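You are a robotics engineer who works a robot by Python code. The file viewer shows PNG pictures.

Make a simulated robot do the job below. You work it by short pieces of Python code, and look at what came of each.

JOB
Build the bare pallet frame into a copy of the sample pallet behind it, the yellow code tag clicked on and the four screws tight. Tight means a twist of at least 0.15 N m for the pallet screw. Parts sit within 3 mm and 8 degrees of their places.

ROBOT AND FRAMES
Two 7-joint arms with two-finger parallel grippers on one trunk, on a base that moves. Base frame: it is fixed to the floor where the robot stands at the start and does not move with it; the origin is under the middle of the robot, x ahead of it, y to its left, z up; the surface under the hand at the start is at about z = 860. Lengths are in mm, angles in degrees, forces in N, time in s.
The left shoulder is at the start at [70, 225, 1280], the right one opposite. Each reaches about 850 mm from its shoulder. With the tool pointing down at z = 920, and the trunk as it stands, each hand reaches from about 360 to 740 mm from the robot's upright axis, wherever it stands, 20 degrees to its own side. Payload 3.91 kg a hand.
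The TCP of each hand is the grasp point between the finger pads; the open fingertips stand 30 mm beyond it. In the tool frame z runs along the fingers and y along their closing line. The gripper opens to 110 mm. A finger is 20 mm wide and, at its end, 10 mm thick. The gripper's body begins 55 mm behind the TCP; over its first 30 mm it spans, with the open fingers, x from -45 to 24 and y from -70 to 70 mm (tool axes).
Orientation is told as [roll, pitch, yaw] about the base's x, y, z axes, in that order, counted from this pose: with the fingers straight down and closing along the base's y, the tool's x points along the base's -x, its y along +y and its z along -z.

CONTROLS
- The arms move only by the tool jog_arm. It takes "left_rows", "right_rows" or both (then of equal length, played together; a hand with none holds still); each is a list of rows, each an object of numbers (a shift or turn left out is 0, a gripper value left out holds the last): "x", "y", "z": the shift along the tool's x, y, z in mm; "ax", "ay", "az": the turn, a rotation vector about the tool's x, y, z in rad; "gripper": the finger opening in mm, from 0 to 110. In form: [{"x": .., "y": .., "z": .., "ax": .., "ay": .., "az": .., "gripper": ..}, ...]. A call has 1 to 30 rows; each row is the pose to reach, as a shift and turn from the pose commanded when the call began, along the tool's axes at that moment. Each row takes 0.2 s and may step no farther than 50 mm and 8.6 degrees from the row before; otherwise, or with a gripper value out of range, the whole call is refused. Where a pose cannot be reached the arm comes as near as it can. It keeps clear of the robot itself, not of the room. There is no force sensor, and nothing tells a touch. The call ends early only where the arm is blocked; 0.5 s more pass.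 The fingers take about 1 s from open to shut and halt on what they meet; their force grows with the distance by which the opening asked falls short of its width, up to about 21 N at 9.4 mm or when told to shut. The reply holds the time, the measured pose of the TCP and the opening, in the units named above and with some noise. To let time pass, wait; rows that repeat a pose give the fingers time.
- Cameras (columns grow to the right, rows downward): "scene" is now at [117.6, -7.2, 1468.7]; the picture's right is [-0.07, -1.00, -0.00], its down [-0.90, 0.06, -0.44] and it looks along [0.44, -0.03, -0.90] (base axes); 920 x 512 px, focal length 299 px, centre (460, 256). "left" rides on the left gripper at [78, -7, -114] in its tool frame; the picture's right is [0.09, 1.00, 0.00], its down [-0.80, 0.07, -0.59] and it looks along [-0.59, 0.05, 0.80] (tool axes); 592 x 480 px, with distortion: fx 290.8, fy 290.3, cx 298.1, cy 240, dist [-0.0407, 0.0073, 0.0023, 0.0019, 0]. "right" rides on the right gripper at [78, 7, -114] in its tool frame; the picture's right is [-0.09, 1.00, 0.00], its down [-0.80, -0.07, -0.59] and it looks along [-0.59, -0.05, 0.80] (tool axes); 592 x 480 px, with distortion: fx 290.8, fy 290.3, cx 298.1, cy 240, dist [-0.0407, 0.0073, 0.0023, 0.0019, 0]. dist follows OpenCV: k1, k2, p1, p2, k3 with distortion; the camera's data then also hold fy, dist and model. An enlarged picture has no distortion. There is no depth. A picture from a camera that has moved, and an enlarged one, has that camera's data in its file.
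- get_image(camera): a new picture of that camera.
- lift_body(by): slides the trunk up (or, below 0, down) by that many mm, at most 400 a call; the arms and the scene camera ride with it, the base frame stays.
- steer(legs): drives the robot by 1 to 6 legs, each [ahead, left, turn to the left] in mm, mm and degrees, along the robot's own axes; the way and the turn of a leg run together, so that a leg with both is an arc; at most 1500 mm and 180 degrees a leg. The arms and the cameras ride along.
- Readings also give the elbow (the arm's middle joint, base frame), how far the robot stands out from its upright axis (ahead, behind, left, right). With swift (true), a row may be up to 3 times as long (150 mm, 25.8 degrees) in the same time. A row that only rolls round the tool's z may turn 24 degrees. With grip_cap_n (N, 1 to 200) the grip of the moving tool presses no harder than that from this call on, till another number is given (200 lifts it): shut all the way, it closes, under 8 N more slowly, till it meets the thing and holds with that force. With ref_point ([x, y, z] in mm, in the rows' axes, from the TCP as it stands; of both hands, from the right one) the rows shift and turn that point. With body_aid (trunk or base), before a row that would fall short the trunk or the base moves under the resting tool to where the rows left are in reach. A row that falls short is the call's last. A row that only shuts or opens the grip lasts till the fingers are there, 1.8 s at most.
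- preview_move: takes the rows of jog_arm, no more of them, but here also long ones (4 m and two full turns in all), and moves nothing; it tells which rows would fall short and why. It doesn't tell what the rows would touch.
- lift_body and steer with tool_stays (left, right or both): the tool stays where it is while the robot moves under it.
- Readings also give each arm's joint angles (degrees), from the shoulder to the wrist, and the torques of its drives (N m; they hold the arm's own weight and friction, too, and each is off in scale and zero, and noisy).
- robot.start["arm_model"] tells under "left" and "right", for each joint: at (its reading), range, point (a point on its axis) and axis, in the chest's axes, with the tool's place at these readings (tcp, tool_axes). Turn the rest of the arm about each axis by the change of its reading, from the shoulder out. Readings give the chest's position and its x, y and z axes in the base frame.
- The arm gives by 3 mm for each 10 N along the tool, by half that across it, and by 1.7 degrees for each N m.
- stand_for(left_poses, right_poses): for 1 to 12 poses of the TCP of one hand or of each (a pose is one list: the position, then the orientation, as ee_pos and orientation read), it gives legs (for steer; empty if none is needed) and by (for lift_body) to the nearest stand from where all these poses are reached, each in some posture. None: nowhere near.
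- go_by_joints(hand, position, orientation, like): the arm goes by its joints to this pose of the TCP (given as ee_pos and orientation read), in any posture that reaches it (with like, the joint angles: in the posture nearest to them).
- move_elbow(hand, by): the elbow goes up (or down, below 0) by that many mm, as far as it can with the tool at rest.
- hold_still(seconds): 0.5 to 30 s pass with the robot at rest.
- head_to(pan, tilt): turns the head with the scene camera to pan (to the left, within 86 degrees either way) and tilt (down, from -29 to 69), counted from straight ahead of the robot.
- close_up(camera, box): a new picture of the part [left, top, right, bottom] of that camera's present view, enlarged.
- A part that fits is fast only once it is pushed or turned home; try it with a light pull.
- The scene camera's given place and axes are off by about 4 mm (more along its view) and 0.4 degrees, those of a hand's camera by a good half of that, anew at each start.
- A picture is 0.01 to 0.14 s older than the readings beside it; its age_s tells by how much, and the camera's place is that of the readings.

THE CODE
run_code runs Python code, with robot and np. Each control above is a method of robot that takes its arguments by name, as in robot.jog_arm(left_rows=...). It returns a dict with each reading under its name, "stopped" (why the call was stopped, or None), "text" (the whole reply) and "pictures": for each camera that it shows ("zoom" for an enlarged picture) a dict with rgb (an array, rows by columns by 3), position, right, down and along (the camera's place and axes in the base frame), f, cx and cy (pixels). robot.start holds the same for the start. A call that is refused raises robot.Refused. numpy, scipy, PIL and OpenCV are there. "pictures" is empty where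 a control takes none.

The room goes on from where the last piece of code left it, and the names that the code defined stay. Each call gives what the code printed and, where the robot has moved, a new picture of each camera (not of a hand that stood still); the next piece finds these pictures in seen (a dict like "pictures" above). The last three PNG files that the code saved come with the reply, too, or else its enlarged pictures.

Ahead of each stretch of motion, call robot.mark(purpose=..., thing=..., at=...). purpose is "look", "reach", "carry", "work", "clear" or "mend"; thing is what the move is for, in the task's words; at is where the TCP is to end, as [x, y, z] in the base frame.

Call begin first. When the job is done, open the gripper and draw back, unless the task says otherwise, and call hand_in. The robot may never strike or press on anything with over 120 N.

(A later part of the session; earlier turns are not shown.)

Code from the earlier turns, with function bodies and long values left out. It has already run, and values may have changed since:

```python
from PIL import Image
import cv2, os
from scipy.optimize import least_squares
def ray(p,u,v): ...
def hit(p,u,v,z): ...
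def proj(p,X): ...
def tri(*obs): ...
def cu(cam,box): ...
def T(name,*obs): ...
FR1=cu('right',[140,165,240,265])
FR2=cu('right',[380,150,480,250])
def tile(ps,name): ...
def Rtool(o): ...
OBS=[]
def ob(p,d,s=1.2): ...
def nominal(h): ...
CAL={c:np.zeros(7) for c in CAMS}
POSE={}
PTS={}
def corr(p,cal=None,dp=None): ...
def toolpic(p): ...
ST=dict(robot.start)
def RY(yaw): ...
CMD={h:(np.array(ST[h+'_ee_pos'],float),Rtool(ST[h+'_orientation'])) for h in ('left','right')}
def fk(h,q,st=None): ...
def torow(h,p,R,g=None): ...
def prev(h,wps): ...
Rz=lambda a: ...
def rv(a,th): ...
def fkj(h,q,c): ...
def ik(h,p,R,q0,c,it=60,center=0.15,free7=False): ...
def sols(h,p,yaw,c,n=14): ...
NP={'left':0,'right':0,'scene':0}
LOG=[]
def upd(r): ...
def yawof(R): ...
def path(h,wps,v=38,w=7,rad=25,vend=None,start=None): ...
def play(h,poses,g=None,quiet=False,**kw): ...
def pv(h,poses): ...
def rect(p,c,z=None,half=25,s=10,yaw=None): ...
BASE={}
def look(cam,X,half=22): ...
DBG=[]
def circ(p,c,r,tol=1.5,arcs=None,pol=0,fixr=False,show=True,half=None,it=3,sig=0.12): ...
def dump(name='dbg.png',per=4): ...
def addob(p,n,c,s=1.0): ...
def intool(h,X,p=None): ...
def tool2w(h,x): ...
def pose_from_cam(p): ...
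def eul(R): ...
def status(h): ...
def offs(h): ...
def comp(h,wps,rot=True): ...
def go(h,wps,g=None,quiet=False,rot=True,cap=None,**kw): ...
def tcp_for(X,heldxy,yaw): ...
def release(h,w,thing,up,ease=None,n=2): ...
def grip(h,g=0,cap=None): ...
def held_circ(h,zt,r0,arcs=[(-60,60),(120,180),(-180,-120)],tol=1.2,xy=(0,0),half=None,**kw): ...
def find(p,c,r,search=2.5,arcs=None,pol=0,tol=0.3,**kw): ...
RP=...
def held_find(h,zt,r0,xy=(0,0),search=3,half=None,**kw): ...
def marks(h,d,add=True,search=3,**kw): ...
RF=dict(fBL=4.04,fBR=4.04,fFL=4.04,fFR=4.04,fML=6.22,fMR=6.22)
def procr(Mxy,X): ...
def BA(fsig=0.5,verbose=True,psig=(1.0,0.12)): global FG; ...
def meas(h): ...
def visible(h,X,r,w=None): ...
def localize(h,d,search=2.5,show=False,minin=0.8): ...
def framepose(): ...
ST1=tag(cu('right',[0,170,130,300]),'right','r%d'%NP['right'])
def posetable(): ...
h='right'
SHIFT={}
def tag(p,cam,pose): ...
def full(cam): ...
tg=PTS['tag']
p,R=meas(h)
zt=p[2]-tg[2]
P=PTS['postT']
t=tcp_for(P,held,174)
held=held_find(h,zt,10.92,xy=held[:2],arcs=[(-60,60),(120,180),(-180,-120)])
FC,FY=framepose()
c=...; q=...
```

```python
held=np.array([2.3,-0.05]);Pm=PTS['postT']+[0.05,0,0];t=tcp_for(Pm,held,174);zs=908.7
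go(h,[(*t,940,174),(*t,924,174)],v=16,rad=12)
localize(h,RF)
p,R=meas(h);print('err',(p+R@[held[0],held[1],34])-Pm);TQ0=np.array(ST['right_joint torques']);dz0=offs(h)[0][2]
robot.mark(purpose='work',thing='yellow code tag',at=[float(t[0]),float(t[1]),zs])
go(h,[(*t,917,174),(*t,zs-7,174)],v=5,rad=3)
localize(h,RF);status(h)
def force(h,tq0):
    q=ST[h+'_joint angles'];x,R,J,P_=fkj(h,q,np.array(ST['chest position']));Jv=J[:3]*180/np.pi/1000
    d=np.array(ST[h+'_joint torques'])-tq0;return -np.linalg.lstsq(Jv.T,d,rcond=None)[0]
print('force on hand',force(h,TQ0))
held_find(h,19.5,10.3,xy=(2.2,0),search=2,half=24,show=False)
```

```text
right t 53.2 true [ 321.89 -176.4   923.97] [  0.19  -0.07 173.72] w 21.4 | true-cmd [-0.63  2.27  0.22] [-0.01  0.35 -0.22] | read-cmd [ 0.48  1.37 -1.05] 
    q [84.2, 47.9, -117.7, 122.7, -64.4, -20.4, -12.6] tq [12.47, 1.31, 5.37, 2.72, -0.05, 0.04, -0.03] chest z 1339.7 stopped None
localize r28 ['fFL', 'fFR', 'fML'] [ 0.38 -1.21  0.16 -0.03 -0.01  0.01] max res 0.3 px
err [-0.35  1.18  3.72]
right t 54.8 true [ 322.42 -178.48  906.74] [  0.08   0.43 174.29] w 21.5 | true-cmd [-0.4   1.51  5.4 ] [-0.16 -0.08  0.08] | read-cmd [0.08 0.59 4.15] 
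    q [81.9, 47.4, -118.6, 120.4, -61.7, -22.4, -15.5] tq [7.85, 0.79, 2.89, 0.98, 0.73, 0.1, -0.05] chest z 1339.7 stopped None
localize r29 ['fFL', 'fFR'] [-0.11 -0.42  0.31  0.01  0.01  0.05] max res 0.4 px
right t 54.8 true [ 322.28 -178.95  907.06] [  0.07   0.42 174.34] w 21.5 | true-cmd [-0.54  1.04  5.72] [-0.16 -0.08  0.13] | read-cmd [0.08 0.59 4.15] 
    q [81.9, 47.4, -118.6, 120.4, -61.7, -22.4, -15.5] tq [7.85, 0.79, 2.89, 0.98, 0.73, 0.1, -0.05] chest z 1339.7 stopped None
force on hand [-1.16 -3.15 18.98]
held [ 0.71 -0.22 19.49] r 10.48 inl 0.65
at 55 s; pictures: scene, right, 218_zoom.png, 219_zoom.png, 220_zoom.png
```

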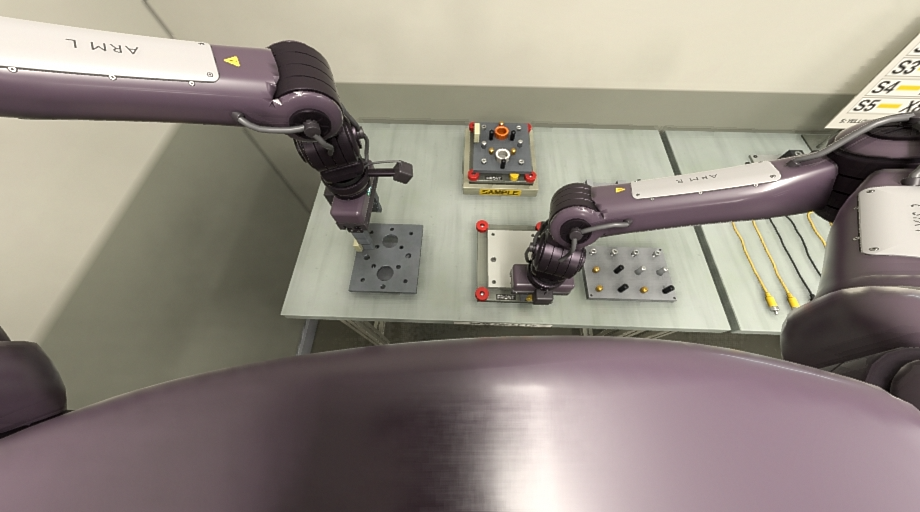

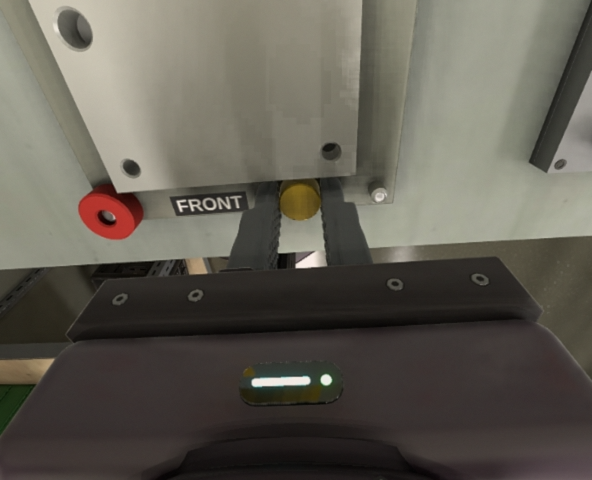

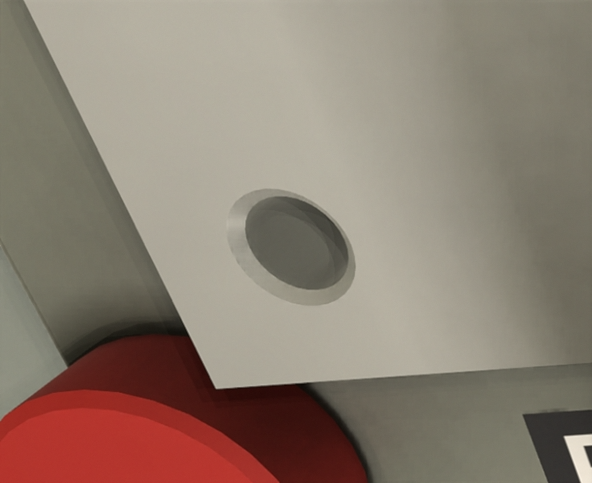

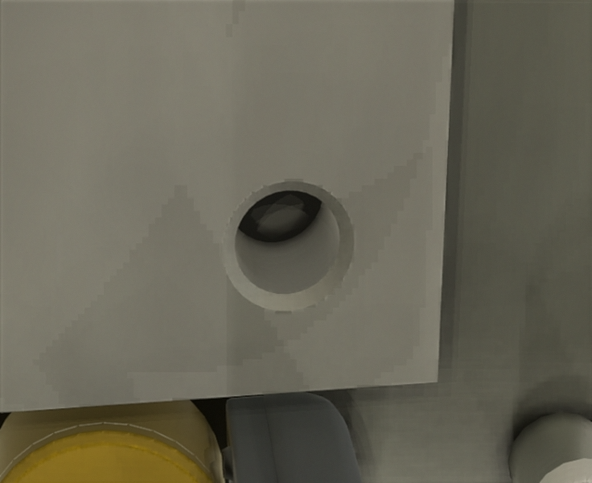

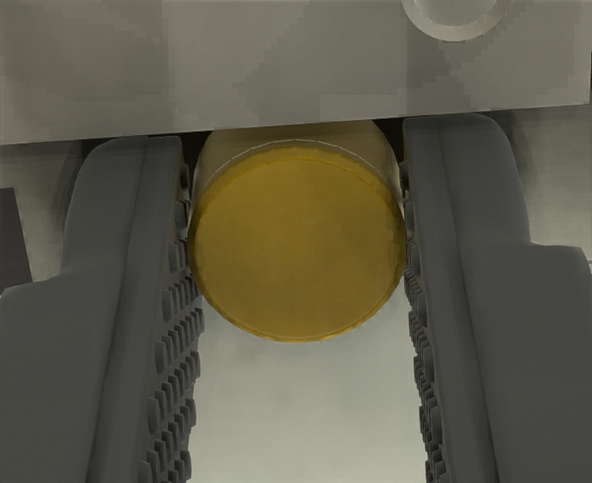

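```python
def height_at(h,xy,r0,z0,arcs=None,half=None,search=2.5,**kw):
    """height of a level circle whose centre is known to be over xy"""
    X=np.array([xy[0],xy[1],z0]);q=look(h,X,half or r0+9);c,r,i=find(q,X,r0,arcs=arcs,search=search,**kw);o=corr(q)['position']
    d=c-o;k=((X[:2]-o[:2])@d[:2])/(d[:2]@d[:2]);Y=o+k*d;print('height %.2f side %.2f r %.2f inl %.2f'%(Y[2],np.linalg.norm(Y[:2]-X[:2]),r*k,i));return Y[2]
far=[(-60,60)]
height_at(h,Pm,10.95,888,arcs=far,fixr=True)
pc_,Rc_=CMD[h]
play(h,[(pc_+[0,0,4],Rc_),(pc_+[0,0,8],Rc_),(pc_+[0,0,8.5],Rc_)],quiet=True)
localize(h,RF);status(h);print('force on hand',force(h,TQ0))
height_at(h,Pm,10.95,888,arcs=far,fixr=True)
dump()
```

```text
height 889.88 side 0.06 r 10.80 inl 0.98
localize r30 ['fFL', 'fFR'] [ 0.42 -0.22  0.1   0.01 -0.01  0.03] max res 0.3 px
right t 55.8 true [ 322.01 -179.05  910.98] [  0.22   0.4  174.33] w 21.3 | true-cmd [-0.8   0.95  1.14] [-0.3  -0.04  0.12] | read-cmd [-1.92  0.19  0.75] 
    q [82.3, 47.7, -118.3, 121.2, -62.4, -22.3, -14.9] tq [12.35, 0.54, 5.2, 2.48, -0.11, 0.14, 0.01] chest z 1339.3 stopped None
force on hand [-0.41 -1.06  1.92]
height 894.28 side 0.33 r 10.46 inl 0.76
at 56 s; pictures: scene, right, dbg.png
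```

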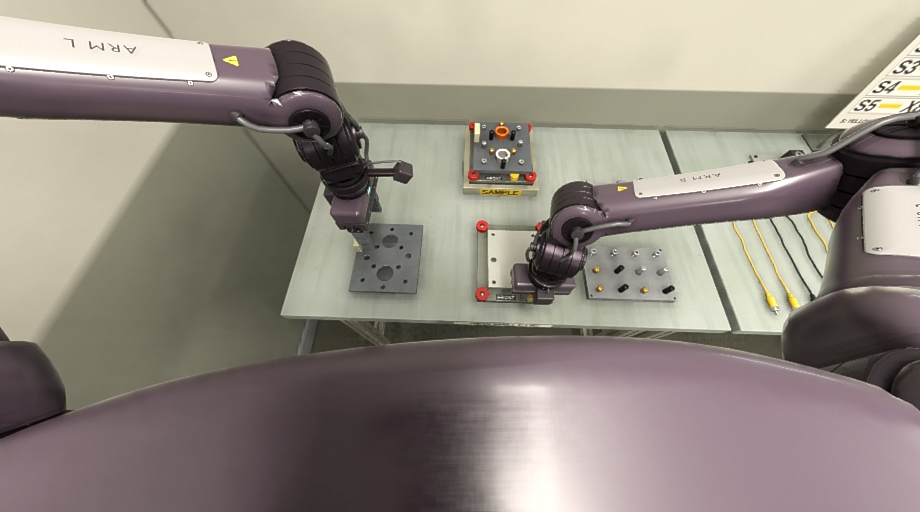

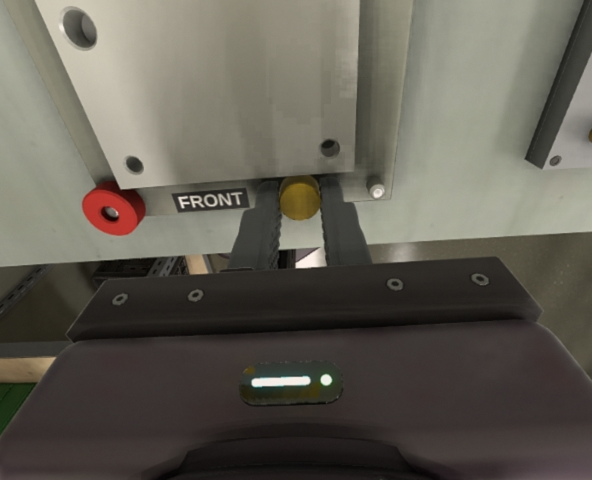

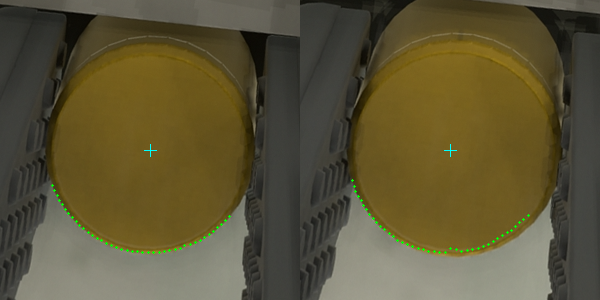

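```python
robot.mark(purpose='work',thing='yellow code tag',at=[float(t[0]),float(t[1]),919])
pc_,Rc_=CMD[h]
play(h,[(pc_+[0,0,dz],Rc_) for dz in (4,9,12,9,4,-1,-3.5,-4.5)],quiet=True)
localize(h,RF);status(h);print('force',force(h,TQ0))
height_at(h,Pm,10.95,889,arcs=far,fixr=True)
pc_,Rc_=CMD[h]
play(h,[(pc_,Rc_)],g=31,quiet=True)
play(h,[(pc_+[0,0,dz],Rc_) for dz in (5,13,19,21)],quiet=True)
grip(h,0)
localize(h,RF);status(h)
TQ0=np.array(ST['right_joint torques']);dump()
q=look(h,np.r_[Pm[:2],890],25);Image.fromarray(q['rgb']).save('t.png')
```

```text
localize r31 ['fFL', 'fFR'] [ 0.69  0.83  0.13  0.04 -0.02 -0.  ] max res 0.2 px
right t 57.6 true [ 322.05 -179.02  908.16] [  0.11   0.34 174.3 ] w 21.3 | true-cmd [-0.77  0.97  2.82] [-0.18  0.    0.09] | read-cmd [-0.82 -0.21  1.85] 
    q [81.7, 47.7, -118.2, 120.8, -62.2, -22.6, -15.3] tq [10.38, 0.59, 4.3, 1.94, 0.12, 0.05, -0.06] chest z 1339.3 stopped None
force [-0.54 -1.95  8.86]
height 891.42 side 0.03 r 10.75 inl 1.00
localize r34 ['fFL', 'fFR', 'fML'] [ 0.19 -0.73 -0.23 -0.04  0.   -0.04] max res 0.3 px
right t 60.5 true [ 322.75 -179.55  928.74] [  0.11   0.31 174.32] w 0.1 | true-cmd [-0.07  0.44  2.39] [-0.18  0.04  0.11] | read-cmd [0.68 0.49 1.15] 
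    q [84.0, 48.9, -116.6, 123.5, -65.3, -20.7, -13.3] tq [12.05, 1.03, 5.27, 2.73, -0.04, 0.05, 0.0] chest z 1339.2 stopped None
at 61 s; pictures: scene, right, dbg.png, t.png
```

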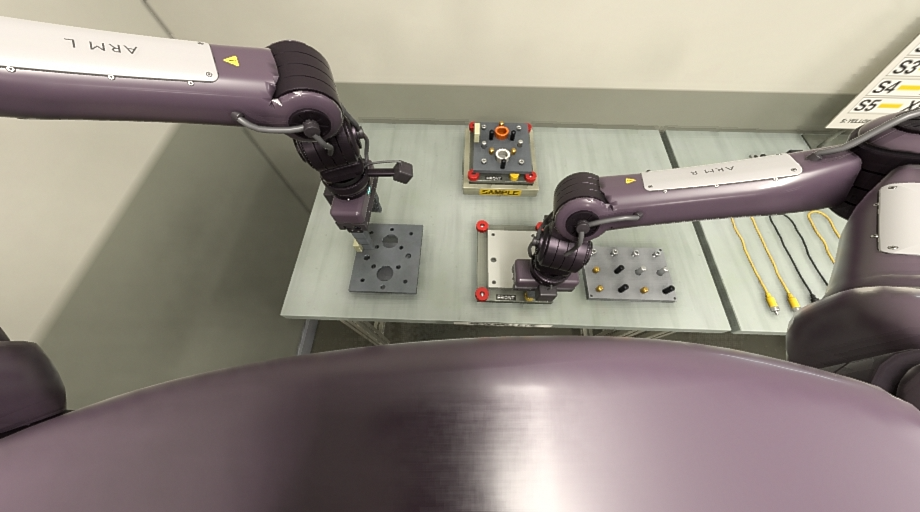

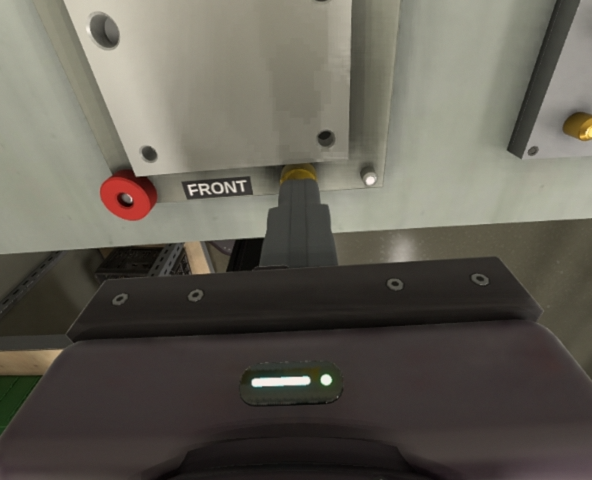

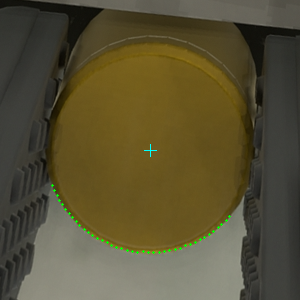

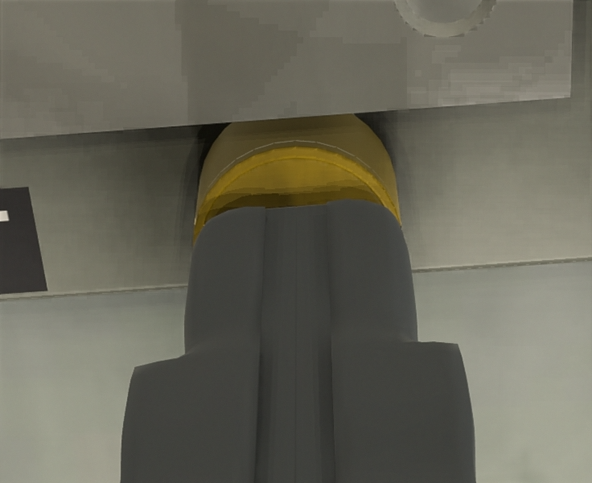

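```python
pc_,Rc_=CMD[h]
play(h,[(np.r_[pc_[:2],z],Rc_) for z in (923,920,917,914,911,908,905.5)],quiet=True)
localize(h,RF);status(h);print('force',force(h,TQ0));print('tip z',tool2w(h,[0,0,30.15]))
q=look(h,np.r_[Pm[:2],890],25);Image.fromarray(q['rgb']).save('t.png')
```

```text
localize r35 ['fFL', 'fFR', 'fML'] [ 0.26 -0.24 -0.08 -0.   -0.01  0.03] max res 0.3 px
right t 62.3 true [ 322.22 -179.67  922.07] [  0.43   0.63 174.44] w 0.1 | true-cmd [-0.6   0.32 16.57] [-0.53 -0.25  0.23] | read-cmd [-0.02  0.39 16.9 ] 
    q [82.9, 47.8, -117.5, 121.4, -63.8, -21.4, -14.5] tq [2.88, -1.39, -0.59, -2.25, 2.43, -0.12, 0.02] chest z 1342.0 stopped None
force [-6.08 -8.9  46.41]
tip z [ 322.53 -179.92  891.92]
at 62 s; pictures: scene, right, t.png
```

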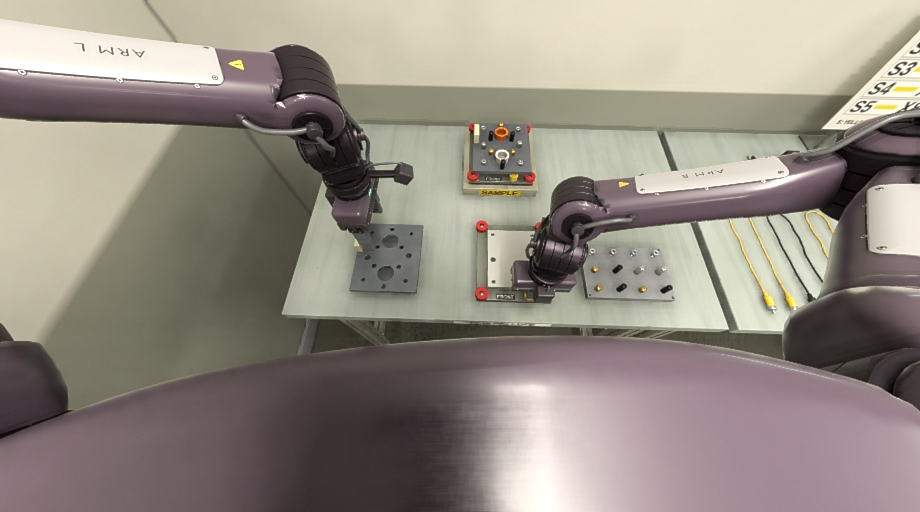

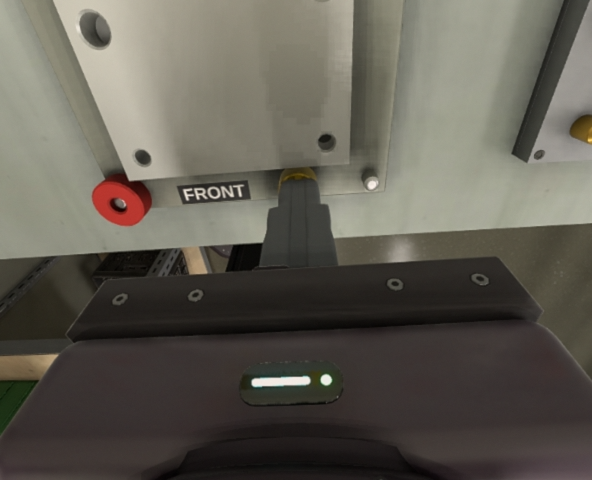

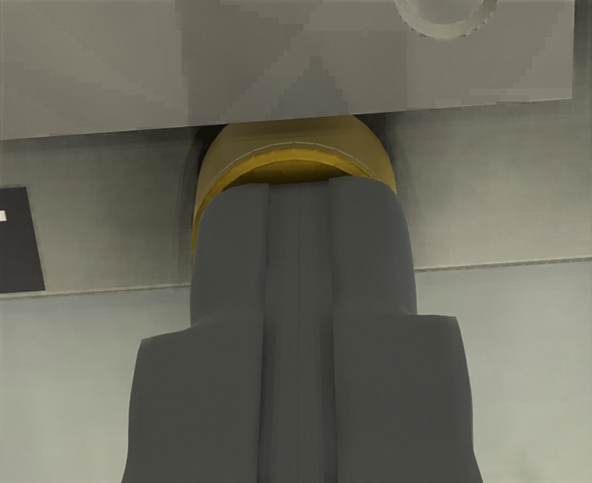

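```python
pc_,Rc_=CMD[h]
robot.mark(purpose='work',thing='yellow code tag',at=[float(t[0]),float(t[1]),910])
play(h,[(np.r_[pc_[:2],z],Rc_) for z in (912,920,925,925,925)],g={2:32},quiet=True)
localize(h,RF);status(h)
height_at(h,Pm,10.95,889,arcs=far,fixr=True)
go(h,[(*t,910.5,174)],v=8,quiet=True)
grip(h,0);localize(h,RF);status(h);TQ0=np.array(ST['right_joint torques'])
height_at(h,Pm,10.95,889,arcs=far,fixr=True)
pc_,Rc_=CMD[h]
play(h,[(pc_+[0,0,dz],Rc_) for dz in (1.5,3)],quiet=True)
localize(h,RF);status(h);print('force',force(h,TQ0))
height_at(h,Pm,10.95,889,arcs=far,fixr=True)
dump()
```

```text
localize r36 ['fFL', 'fFR', 'fML'] [ 0.48 -0.79 -0.11 -0.03 -0.01 -0.03] max res 0.4 px
right t 63.3 true [ 322.26 -179.51  926.99] [ -0.05   0.2  174.38] w 32.0 | true-cmd [-0.56  0.48  1.99] [-0.02  0.13  0.17] | read-cmd [-0.92  0.89  2.1 ] 
    q [83.4, 48.9, -117.0, 122.9, -64.4, -21.0, -14.1] tq [11.86, 1.39, 5.21, 2.76, 0.03, -0.04, -0.05] chest z 1342.9 stopped None
height 891.41 side 0.02 r 10.78 inl 1.00
localize r38 ['fFL', 'fFR', 'fML'] [ 0.34 -0.55  0.5   0.01 -0.02  0.07] max res 0.7 px
right t 65.5 true [ 322.86 -179.08  909.09] [ -0.13   0.13 173.84] w 21.0 | true-cmd [-0.29  0.42  0.58] [ 0.1  -0.02  0.  ] | read-cmd [ 0.05  0.1  -1.01] 
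    q [81.0, 47.9, -117.7, 120.3, -62.0, -22.3, -15.6] tq [12.3, 0.54, 5.3, 2.97, -0.05, 0.07, 0.04] chest z 1343.1 stopped None
height 891.51 side 0.07 r 10.75 inl 0.95
localize r39 ['fFL', 'fFR', 'fML'] [ 0.49  0.33  1.02  0.05 -0.02  0.06] max res 0.6 px
right t 66.3 true [ 322.57 -179.22  914.  ] [ -0.09   0.21 173.87] w 21.0 | true-cmd [-0.58  0.28  2.49] [ 0.05 -0.09  0.04] | read-cmd [ 0.35 -0.6   0.59] 
    q [81.6, 48.3, -117.4, 121.0, -62.6, -22.1, -15.2] tq [12.15, 1.07, 5.07, 2.74, -0.25, 0.22, 0.01] chest z 1343.1 stopped None
force [ 0.18  1.16 -0.03]
height 895.19 side 1.64 r 10.47 inl 0.46
at 66 s; pictures: scene, right, dbg.png
```

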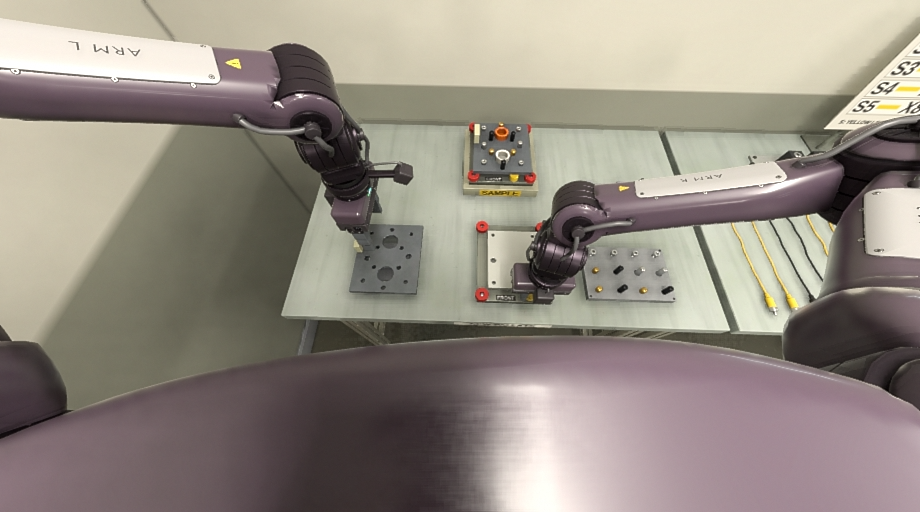

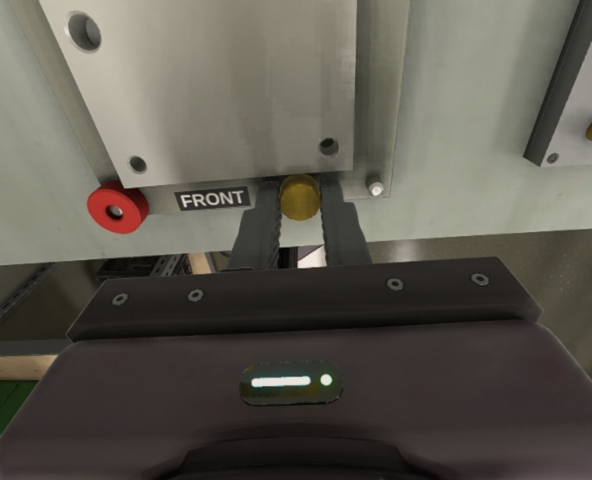

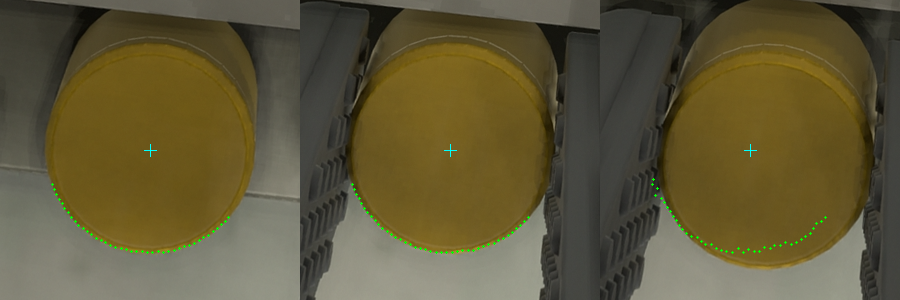

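```python
q35=q
obs=[(q35,-1,268,184,0.1),(q35,1,329,179,0.1),(FR1,-1,307,114,110),(FR2,1,197,107,110)]
def f(x):return np.concatenate([proj(corr(toolpic(p),None,np.zeros(6)),[x[0],s*(w/2+x[1])+x[3],x[2]])-[u,v] for p,s,u,v,w in obs])
s=least_squares(f,[10,3,30,0]);print(s.x,s.fun)
sc=full('scene')
a=look('scene',np.r_[Pm[:2],885],60)
b=look('right',np.r_[Pm[:2],885],25)
Image.fromarray(a['rgb']).save('a.png');Image.fromarray(b['rgb']).save('b.png')
print(CAL)
```

```text
[11.82  2.96 26.08  0.13] [ 0.41  0.52  0.43  0.75 -0.42  0.21 -0.53 -1.61]
{'scene': array([ 2.23, -0.14,  5.67,  0.08,  0.29,  0.37,  0.37]), 'left': array([ 1.68,  1.33,  5.11, -0.07, -0.05, -0.03,  0.16]), 'right': array([-1.34,  2.33, -0.25, -0.15,  0.06, -0.16, -0.24])}
at 66 s; pictures: a.png, b.png
```

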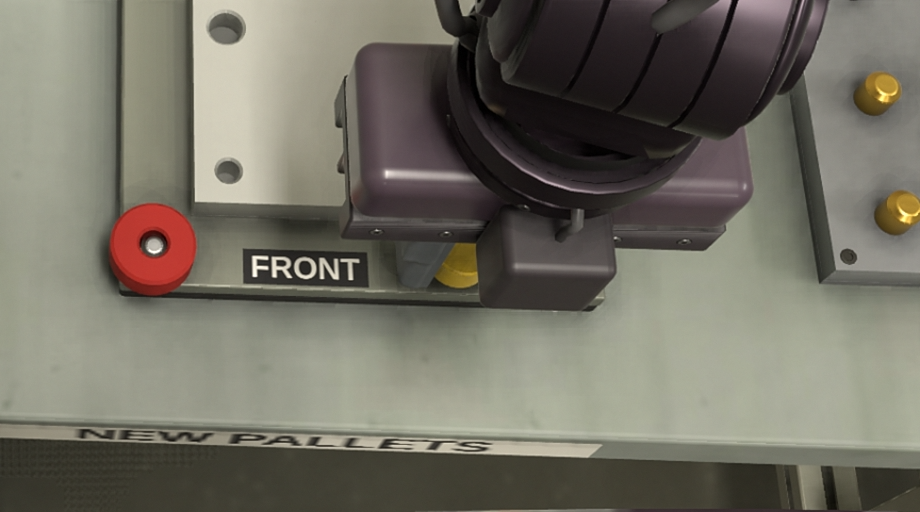

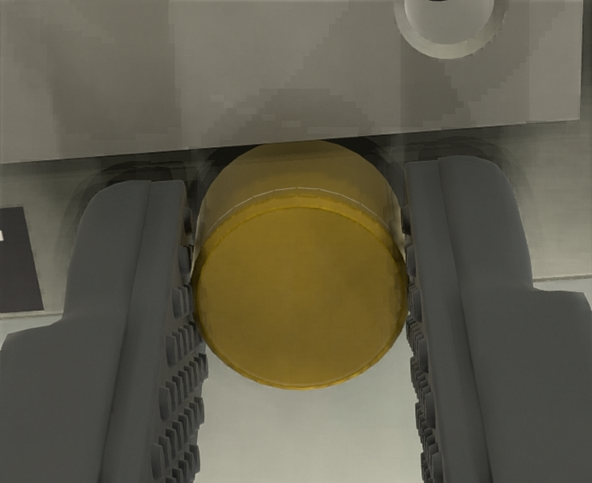

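```python
for obs in ([(b,-1,153,181,21.0),(b,1,437,159,21.0),(FR1,-1,307,114,110),(FR2,1,197,107,110)],[(b,-1,185,181,21.0),(b,1,405,162,21.0),(FR1,-1,336,113,110),(FR2,1,165,109,110)]):
    s=least_squares(f,[10,3,30,0]);print(s.x,s.fun)
# left hand: 110 and 74.6 openings
lf=full('left');F1=tag(cu('left',[175,150,255,215]),'left',lf['pose']);F2=tag(cu('left',[340,160,420,225]),'left',lf['pose']);tile([F1,F2],'f.png')
Image.fromarray(cv2.resize(ST1['rgb'][230:483,0:330],None,fx=2.5,fy=2.5,interpolation=cv2.INTER_CUBIC)).save('stag.png')
```

```text
[10.58  4.04 28.7   0.09] [-0.06  0.5  -0.07  0.29  0.15  0.48 -0.   -1.32]
[10.22  0.82 29.24  0.05] [-0.45 -0.97 -0.3   0.82  0.43  0.09  0.4   0.08]
at 66 s; pictures: f.png, stag.png
```

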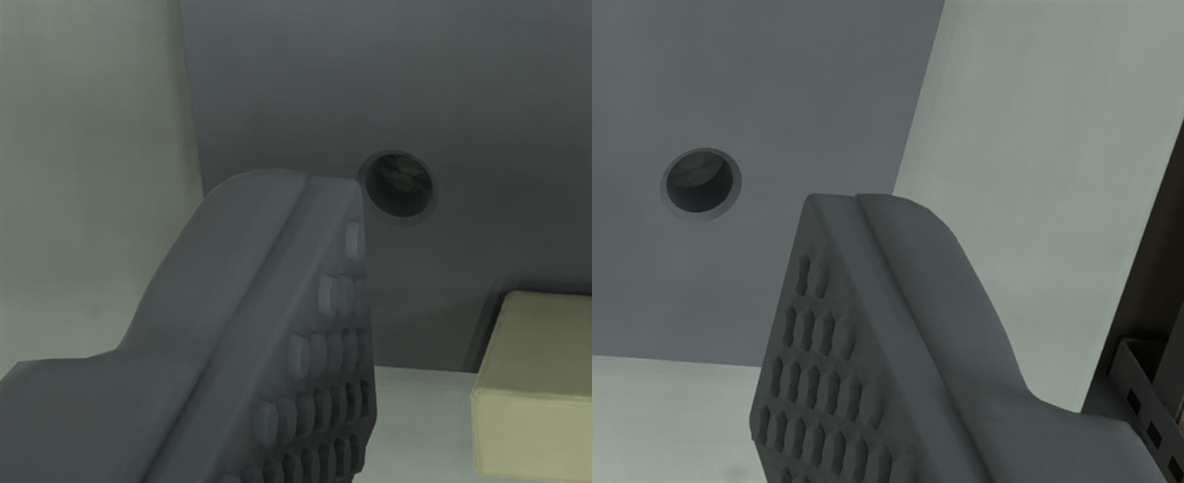

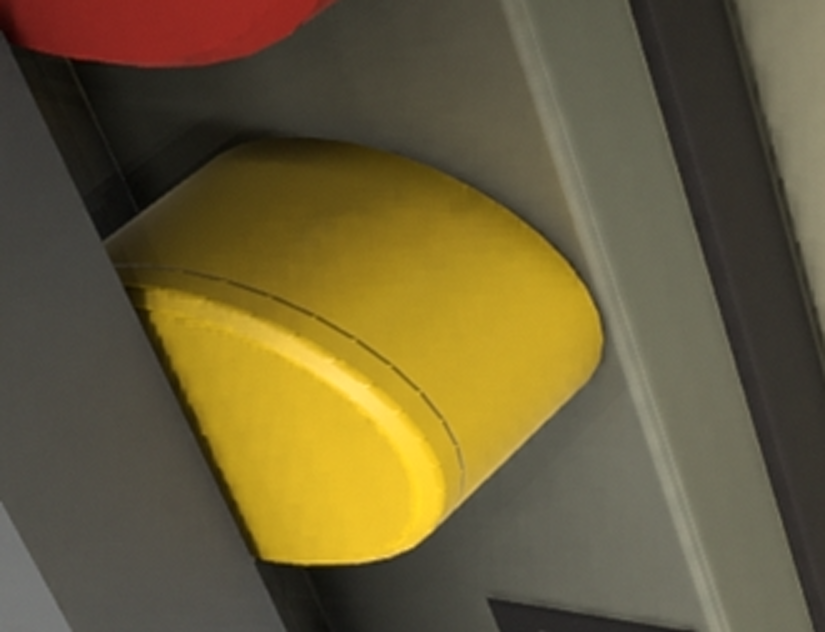

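```python
robot.mark(purpose='work',thing='yellow code tag',at=[float(t[0]),float(t[1]),940])
pc_,Rc_=CMD[h]
play(h,path(h,[(*(pc_+[0,0,28]),Rc_)],v=14),quiet=True)
localize(h,RF);status(h)
nearb=[(110,180),(-180,-110)]
x1=held_find(h,31,10.95,xy=(2.5,0),arcs=nearb,fixr=True,search=1.5,half=24)
x2=held_find(h,17.6,10.95,xy=(2.5,0),arcs=far,fixr=True,search=1.5,half=24)
x3=held_find(h,17.6,10.95,xy=x2[:2],arcs=[(-60,60)]+nearb,search=0.3,half=24)
b=look('right',tool2w(h,[2,0,30]),25);Image.fromarray(b['rgb']).save('b.png')
dump()
```

```text
localize r40 ['fFL', 'fFR', 'fML'] [-0.75 -0.03 -0.18 -0.    0.03  0.03] max res 0.3 px
right t 67.6 true [ 323.2  -179.7   941.47] [ -0.19   0.07 173.83] w 21.0 | true-cmd [ 0.05 -0.21  1.96] [ 0.17  0.03 -0.  ] | read-cmd [ 1.45 -1.    1.19] 
    q [84.7, 49.8, -115.3, 124.6, -66.8, -19.5, -12.3] tq [12.17, 0.89, 5.29, 2.57, -0.12, 0.12, 0.03] chest z 1343.1 stopped None
held [ 2.11 -0.05 31.  ] r 10.95 inl 0.98
held [ 2.2  -0.08 17.6 ] r 10.95 inl 1.00
held [ 2.23 -0.08 17.6 ] r 10.98 inl 0.95
at 68 s; pictures: scene, right, b.png, dbg.png
```

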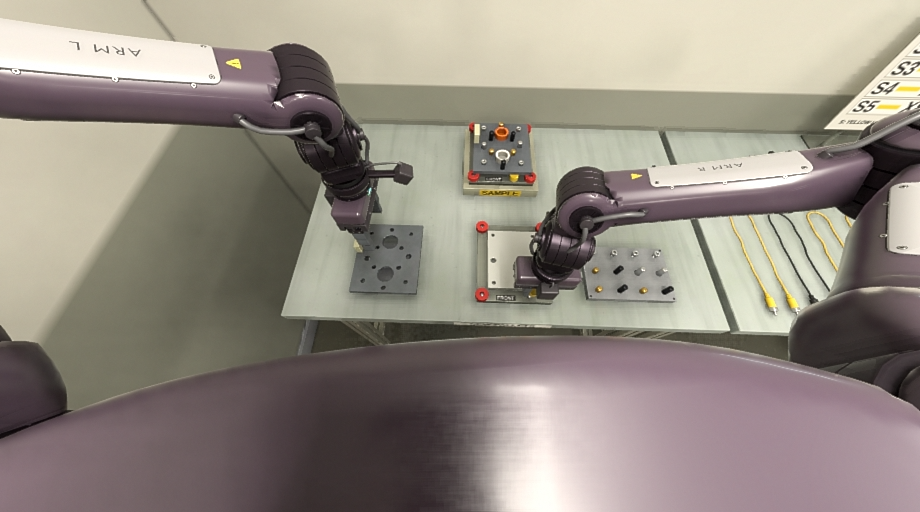

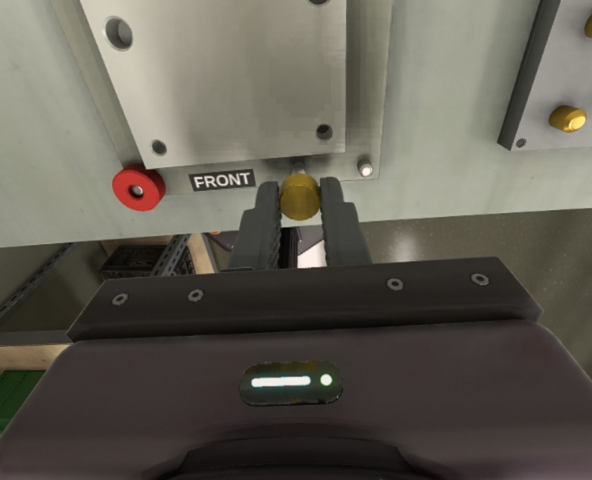

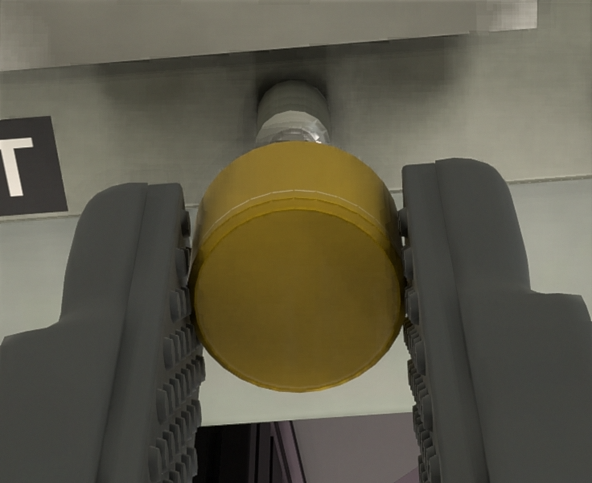

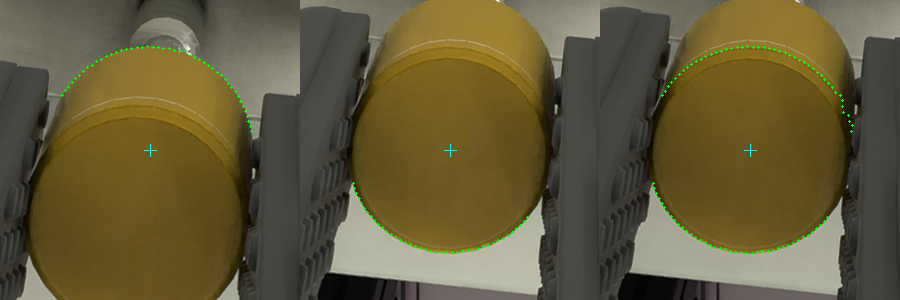

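```python
held=np.array([2.17,-0.07]);t=tcp_for(Pm,held,174);TQ0=np.array(ST['right_joint torques'])
robot.mark(purpose='work',thing='yellow code tag',at=[float(t[0]),float(t[1]),920])
go(h,[(*t,925,174),(*t,906,174)],v=9,quiet=True)
localize(h,RF);status(h);print('force',force(h,TQ0))
height_at(h,Pm,10.95,891,arcs=far,fixr=True)
pc_,Rc_=CMD[h]
play(h,[(pc_+[0,0,2],Rc_),(pc_+[0,0,2],Rc_)],g={1:31},quiet=True)
play(h,[(np.r_[pc_[:2],z],Rc_) for z in (912,920,925,926,926)],g={3:0},quiet=True)
localize(h,RF);status(h);TQ0=np.array(ST['right_joint torques'])
for zs_ in ((923,919,915,912),(909,906),(903,900)):
    play(h,[(np.r_[pc_[:2],z],Rc_) for z in zs_],quiet=True)
    localize(h,RF);tipz=tool2w(h,[0,0,30.15])[2];print('cmd',zs_[-1],'force',force(h,TQ0),'tip z',tipz,'read',ST['right_ee_pos'],ST['right_width'])
    if tipz<890.7:break
q=look(h,np.r_[Pm[:2],890],25);Image.fromarray(q['rgb']).save('t.png');DBG.clear()
```

```text
localize r41 ['fFL', 'fFR', 'fML'] [-0.43  0.09  0.2   0.03  0.    0.09] max res 0.5 px
right t 69.0 true [ 322.85 -179.08  907.6 ] [ -0.15   0.26 173.89] w 21.0 | true-cmd [ 0.18 -0.23  3.56] [ 0.29 -0.24 -0.11] | read-cmd [ 1.23 -1.46  2.56] 
    q [82.6, 47.6, -118.9, 120.8, -61.6, -21.9, -14.9] tq [8.75, 0.11, 3.34, 2.01, 0.37, 0.24, -0.03] chest z 1336.1 stopped None
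force [ 0.38 -2.75 12.43]
height 889.58 side 0.08 r 11.07 inl 1.00
localize r43 ['fFL', 'fFR', 'fML'] [-0.04 -0.01 -0.49  0.01 -0.01  0.06] max res 0.5 px
right t 71.4 true [ 323.08 -179.21  927.1 ] [ -0.05  -0.37 173.9 ] w 0.1 | true-cmd [ 0.41 -0.37  1.1 ] [ 0.25  0.39 -0.1 ] | read-cmd [ 1.23 -0.46  1.4 ] 
    q [84.8, 48.7, -117.4, 123.2, -64.8, -19.5, -13.0] tq [11.85, 0.54, 5.21, 2.56, -0.01, 0.0, -0.01] chest z 1335.9 stopped None
localize r44 ['fFL', 'fFR', 'fML'] [ 0.34 -0.15  0.87  0.02 -0.01  0.04] max res 0.6 px
cmd 912 force [-2.21 -4.07 24.46] tip z 890.7907248951346 read [322.4, -179.8, 919.1] 0.1
localize r45 ['fFL', 'fFR', 'fML'] [ 0.23 -0.15  0.66  0.01 -0.01  0.02] max res 0.2 px
cmd 906 force [-5.44 -5.61 45.68] tip z 890.6242375515956 read [322.3, -179.7, 918.9] 0.1
at 73 s; pictures: scene, right, t.png
```

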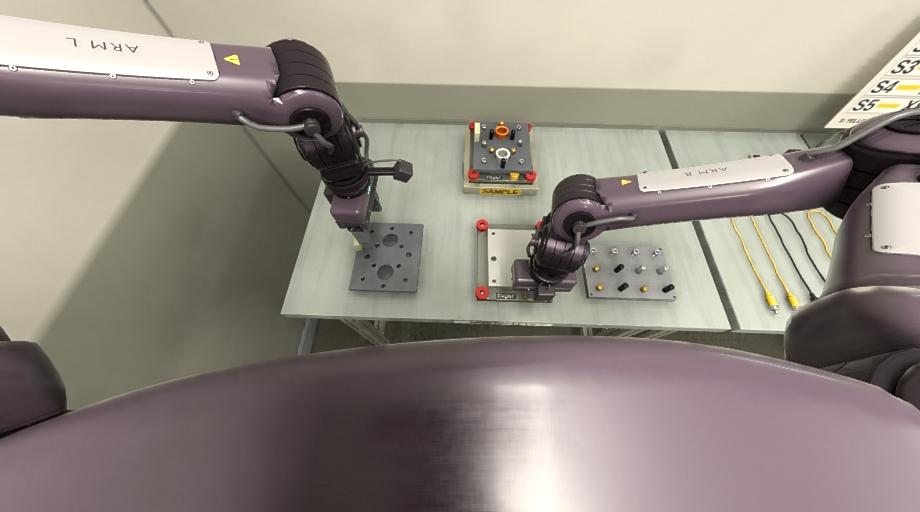

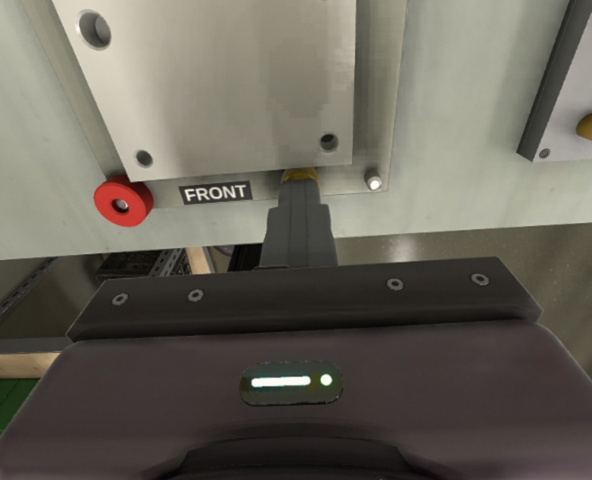

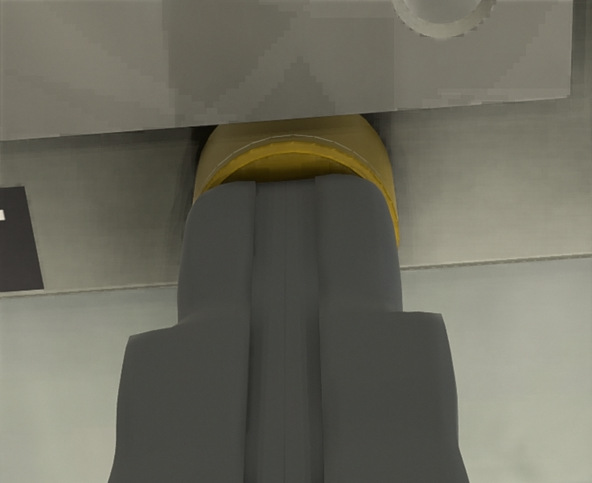

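```python
pc_,Rc_=CMD[h]
robot.mark(purpose='work',thing='yellow code tag',at=[float(t[0]),float(t[1]),910])
play(h,[(np.r_[pc_[:2],z],Rc_) for z in (912,919,923,923,923)],g={2:32},quiet=True)
localize(h,RF);status(h)
height_at(h,Pm,10.95,889,arcs=far,fixr=True)
go(h,[(*t,910,174)],v=8,quiet=True);TQa=np.array(ST['right_joint torques'])
grip(h,0);localize(h,RF);status(h);TQ0=(np.array(ST['right_joint torques'])+TQa)/2
z0=height_at(h,Pm,10.95,889,arcs=far,fixr=True)
pc_,Rc_=CMD[h]
for dz in (1.3,2.2):
    play(h,[(pc_+[0,0,dz],Rc_)],quiet=True)
    localize(h,RF);status(h);F=force(h,TQ0);print('force',F)
    z1=height_at(h,Pm,10.95,890,arcs=far,fixr=True)
    if F[2]<-4 or z1>z0+1.2:break
dump()
```

```text
localize r46 ['fFL', 'fFR'] [ 0.62 -0.12  0.51  0.01 -0.02 -0.  ] max res 0.2 px
right t 74.3 true [ 321.88 -179.04  924.59] [  0.2   -0.09 174.1 ] w 31.9 | true-cmd [-0.79 -0.2   1.59] [-0.02  0.14  0.1 ] | read-cmd [-0.27 -0.86 -0.1 ] 
    q [84.1, 48.6, -117.1, 123.1, -64.9, -20.3, -13.1] tq [12.47, 1.09, 5.35, 2.53, -0.03, 0.08, -0.05] chest z 1336.7 stopped None
height 889.61 side 0.01 r 10.91 inl 1.00
localize r48 ['fFL', 'fFR', 'fML'] [ 0.14  0.3   0.24  0.03 -0.01  0.04] max res 0.5 px
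right t 76.2 true [ 322.68 -178.93  910.95] [  0.22  -0.17 174.08] w 21.3 | true-cmd [-0.83 -0.08  2.55] [-0.23  0.33  0.18] | read-cmd [ 0.09 -0.75  1.59] 
    q [82.3, 47.7, -117.7, 121.0, -63.1, -21.4, -14.5] tq [11.25, 0.02, 5.6, 2.74, 0.42, 0.08, 0.05] chest z 1336.8 stopped None
height 889.69 side 0.03 r 10.90 inl 0.98
localize r49 ['fFL', 'fFR', 'fML'] [ 0.15  0.28  0.23  0.02 -0.01  0.02] max res 0.4 px
right t 76.5 true [ 322.68 -178.91  910.95] [  0.24  -0.18 174.07] w 21.2 | true-cmd [-0.82 -0.06  1.25] [-0.24  0.35  0.17] | read-cmd [ 0.09 -0.75  0.29] 
    q [82.3, 47.6, -117.7, 121.0, -63.2, -21.3, -14.5] tq [13.2, 0.8, 6.15, 3.71, 0.31, 0.32, 0.05] chest z 1336.8 stopped None
force [ 0.82  0.45 -6.67]
height 889.50 side 0.03 r 10.99 inl 0.98
at 77 s; pictures: scene, right, dbg.png
```

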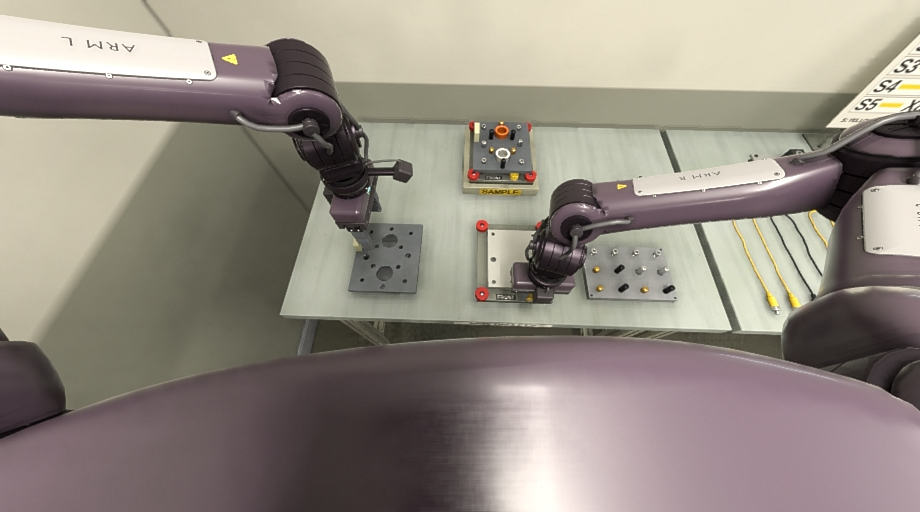

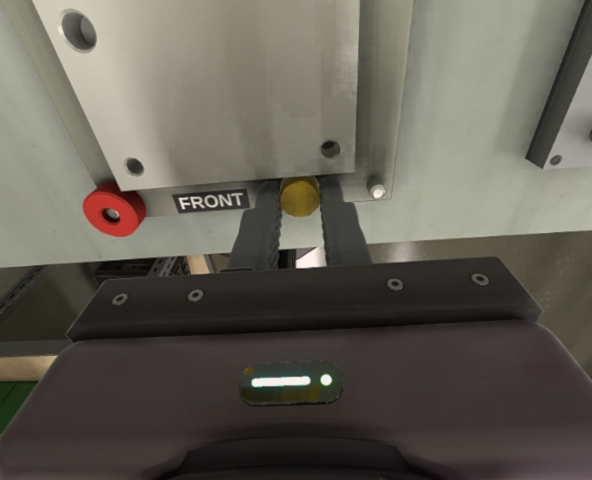

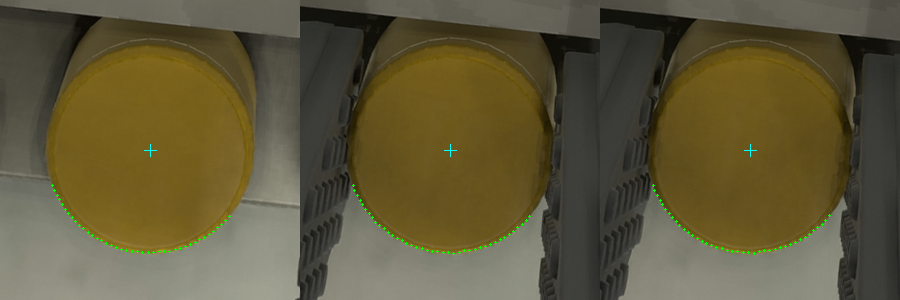

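```python
release(h,33,'yellow code tag',40,ease=-1.0)
p,R=meas(h);C=PTS['bumpC']
robot.mark(purpose='reach',thing='red bumper',at=[float(C[0]),float(C[1]),895])
ps=path(h,comp(h,[(p[0],p[1],960,174),(C[0],C[1],960,204),(C[0],C[1],935,204)]),v=36,w=8,rad=25)
play(h,ps,g={3:46})
q=look(h,C,22);c,r,i=find(q,C,4.87);print('C',c-C,r,i);addob(q,'bumpC',c,1.5);Cm=c.copy()
go(h,[(Cm[0],Cm[1],895,204)],v=16,quiet=True)
grip(h);print(ST['right_width'])
p,R=meas(h);zt=p[2]-873.3
held=held_find(h,zt,4.87)
P=PTS['postFR'];t=tcp_for(P,held,244)
robot.mark(purpose='carry',thing='red bumper',at=[float(t[0]),float(t[1]),911])
go(h,[(p[0],p[1],958,204),(*t,958,244),(*t,930,244)],v=36,rad=22)
localize(h,RF)
held=held_find(h,zt,4.87,xy=held[:2]);held_find(h,zt,14.95,xy=held[:2],search=0.5,arcs=[(-60,60),(120,180),(-180,-120)])
p,R=meas(h);print('err',(p+R@[held[0],held[1],zt+13.4])-P)
dump()
```

```text
right t 81.3 true [ 600.09 -325.79  933.84] [  -0.03    0.11 -156.27] w 46.1 | true-cmd [ 0.94 -0.49  0.49] [-0.09  0.34 -0.08] | read-cmd [ 1.45 -0.6   0.15] 
    q [88.2, 31.8, -121.5, 54.1, -61.3, 16.9, -86.5] tq [20.76, 0.97, 4.57, -2.62, -0.13, 0.03, 0.02] chest z 1339.1 stopped None
C [0.04 0.05 0.  ] 4.849513210868875 1.0
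28.5
held [ 0.99 -0.1  22.08] r 4.89 inl 1.00
right t 86.9 true [ 316.76 -221.92  930.82] [  -0.     -0.11 -116.08] w 28.5 | true-cmd [-3.21 -0.4   1.69] [-0.    0.09 -0.08] | read-cmd [-2.97 -0.58  0.87] 
    q [89.7, 56.9, -124.2, 125.2, -60.7, -19.4, -90.7] tq [10.99, 0.99, 4.81, 2.53, 0.05, -0.03, -0.05] chest z 1342.8 stopped None
localize r54 ['fFR', 'fMR'] [ 0.87 -0.76  0.28 -0.03 -0.03  0.03] max res 0.3 px
held [ 1.06 -0.11 22.07] r 4.91 inl 0.97
held [ 1.16 -0.06 22.07] r 15.00 inl 0.96
err [-1.17 -0.78  9.32]
at 87 s; pictures: scene, right, dbg.png
```

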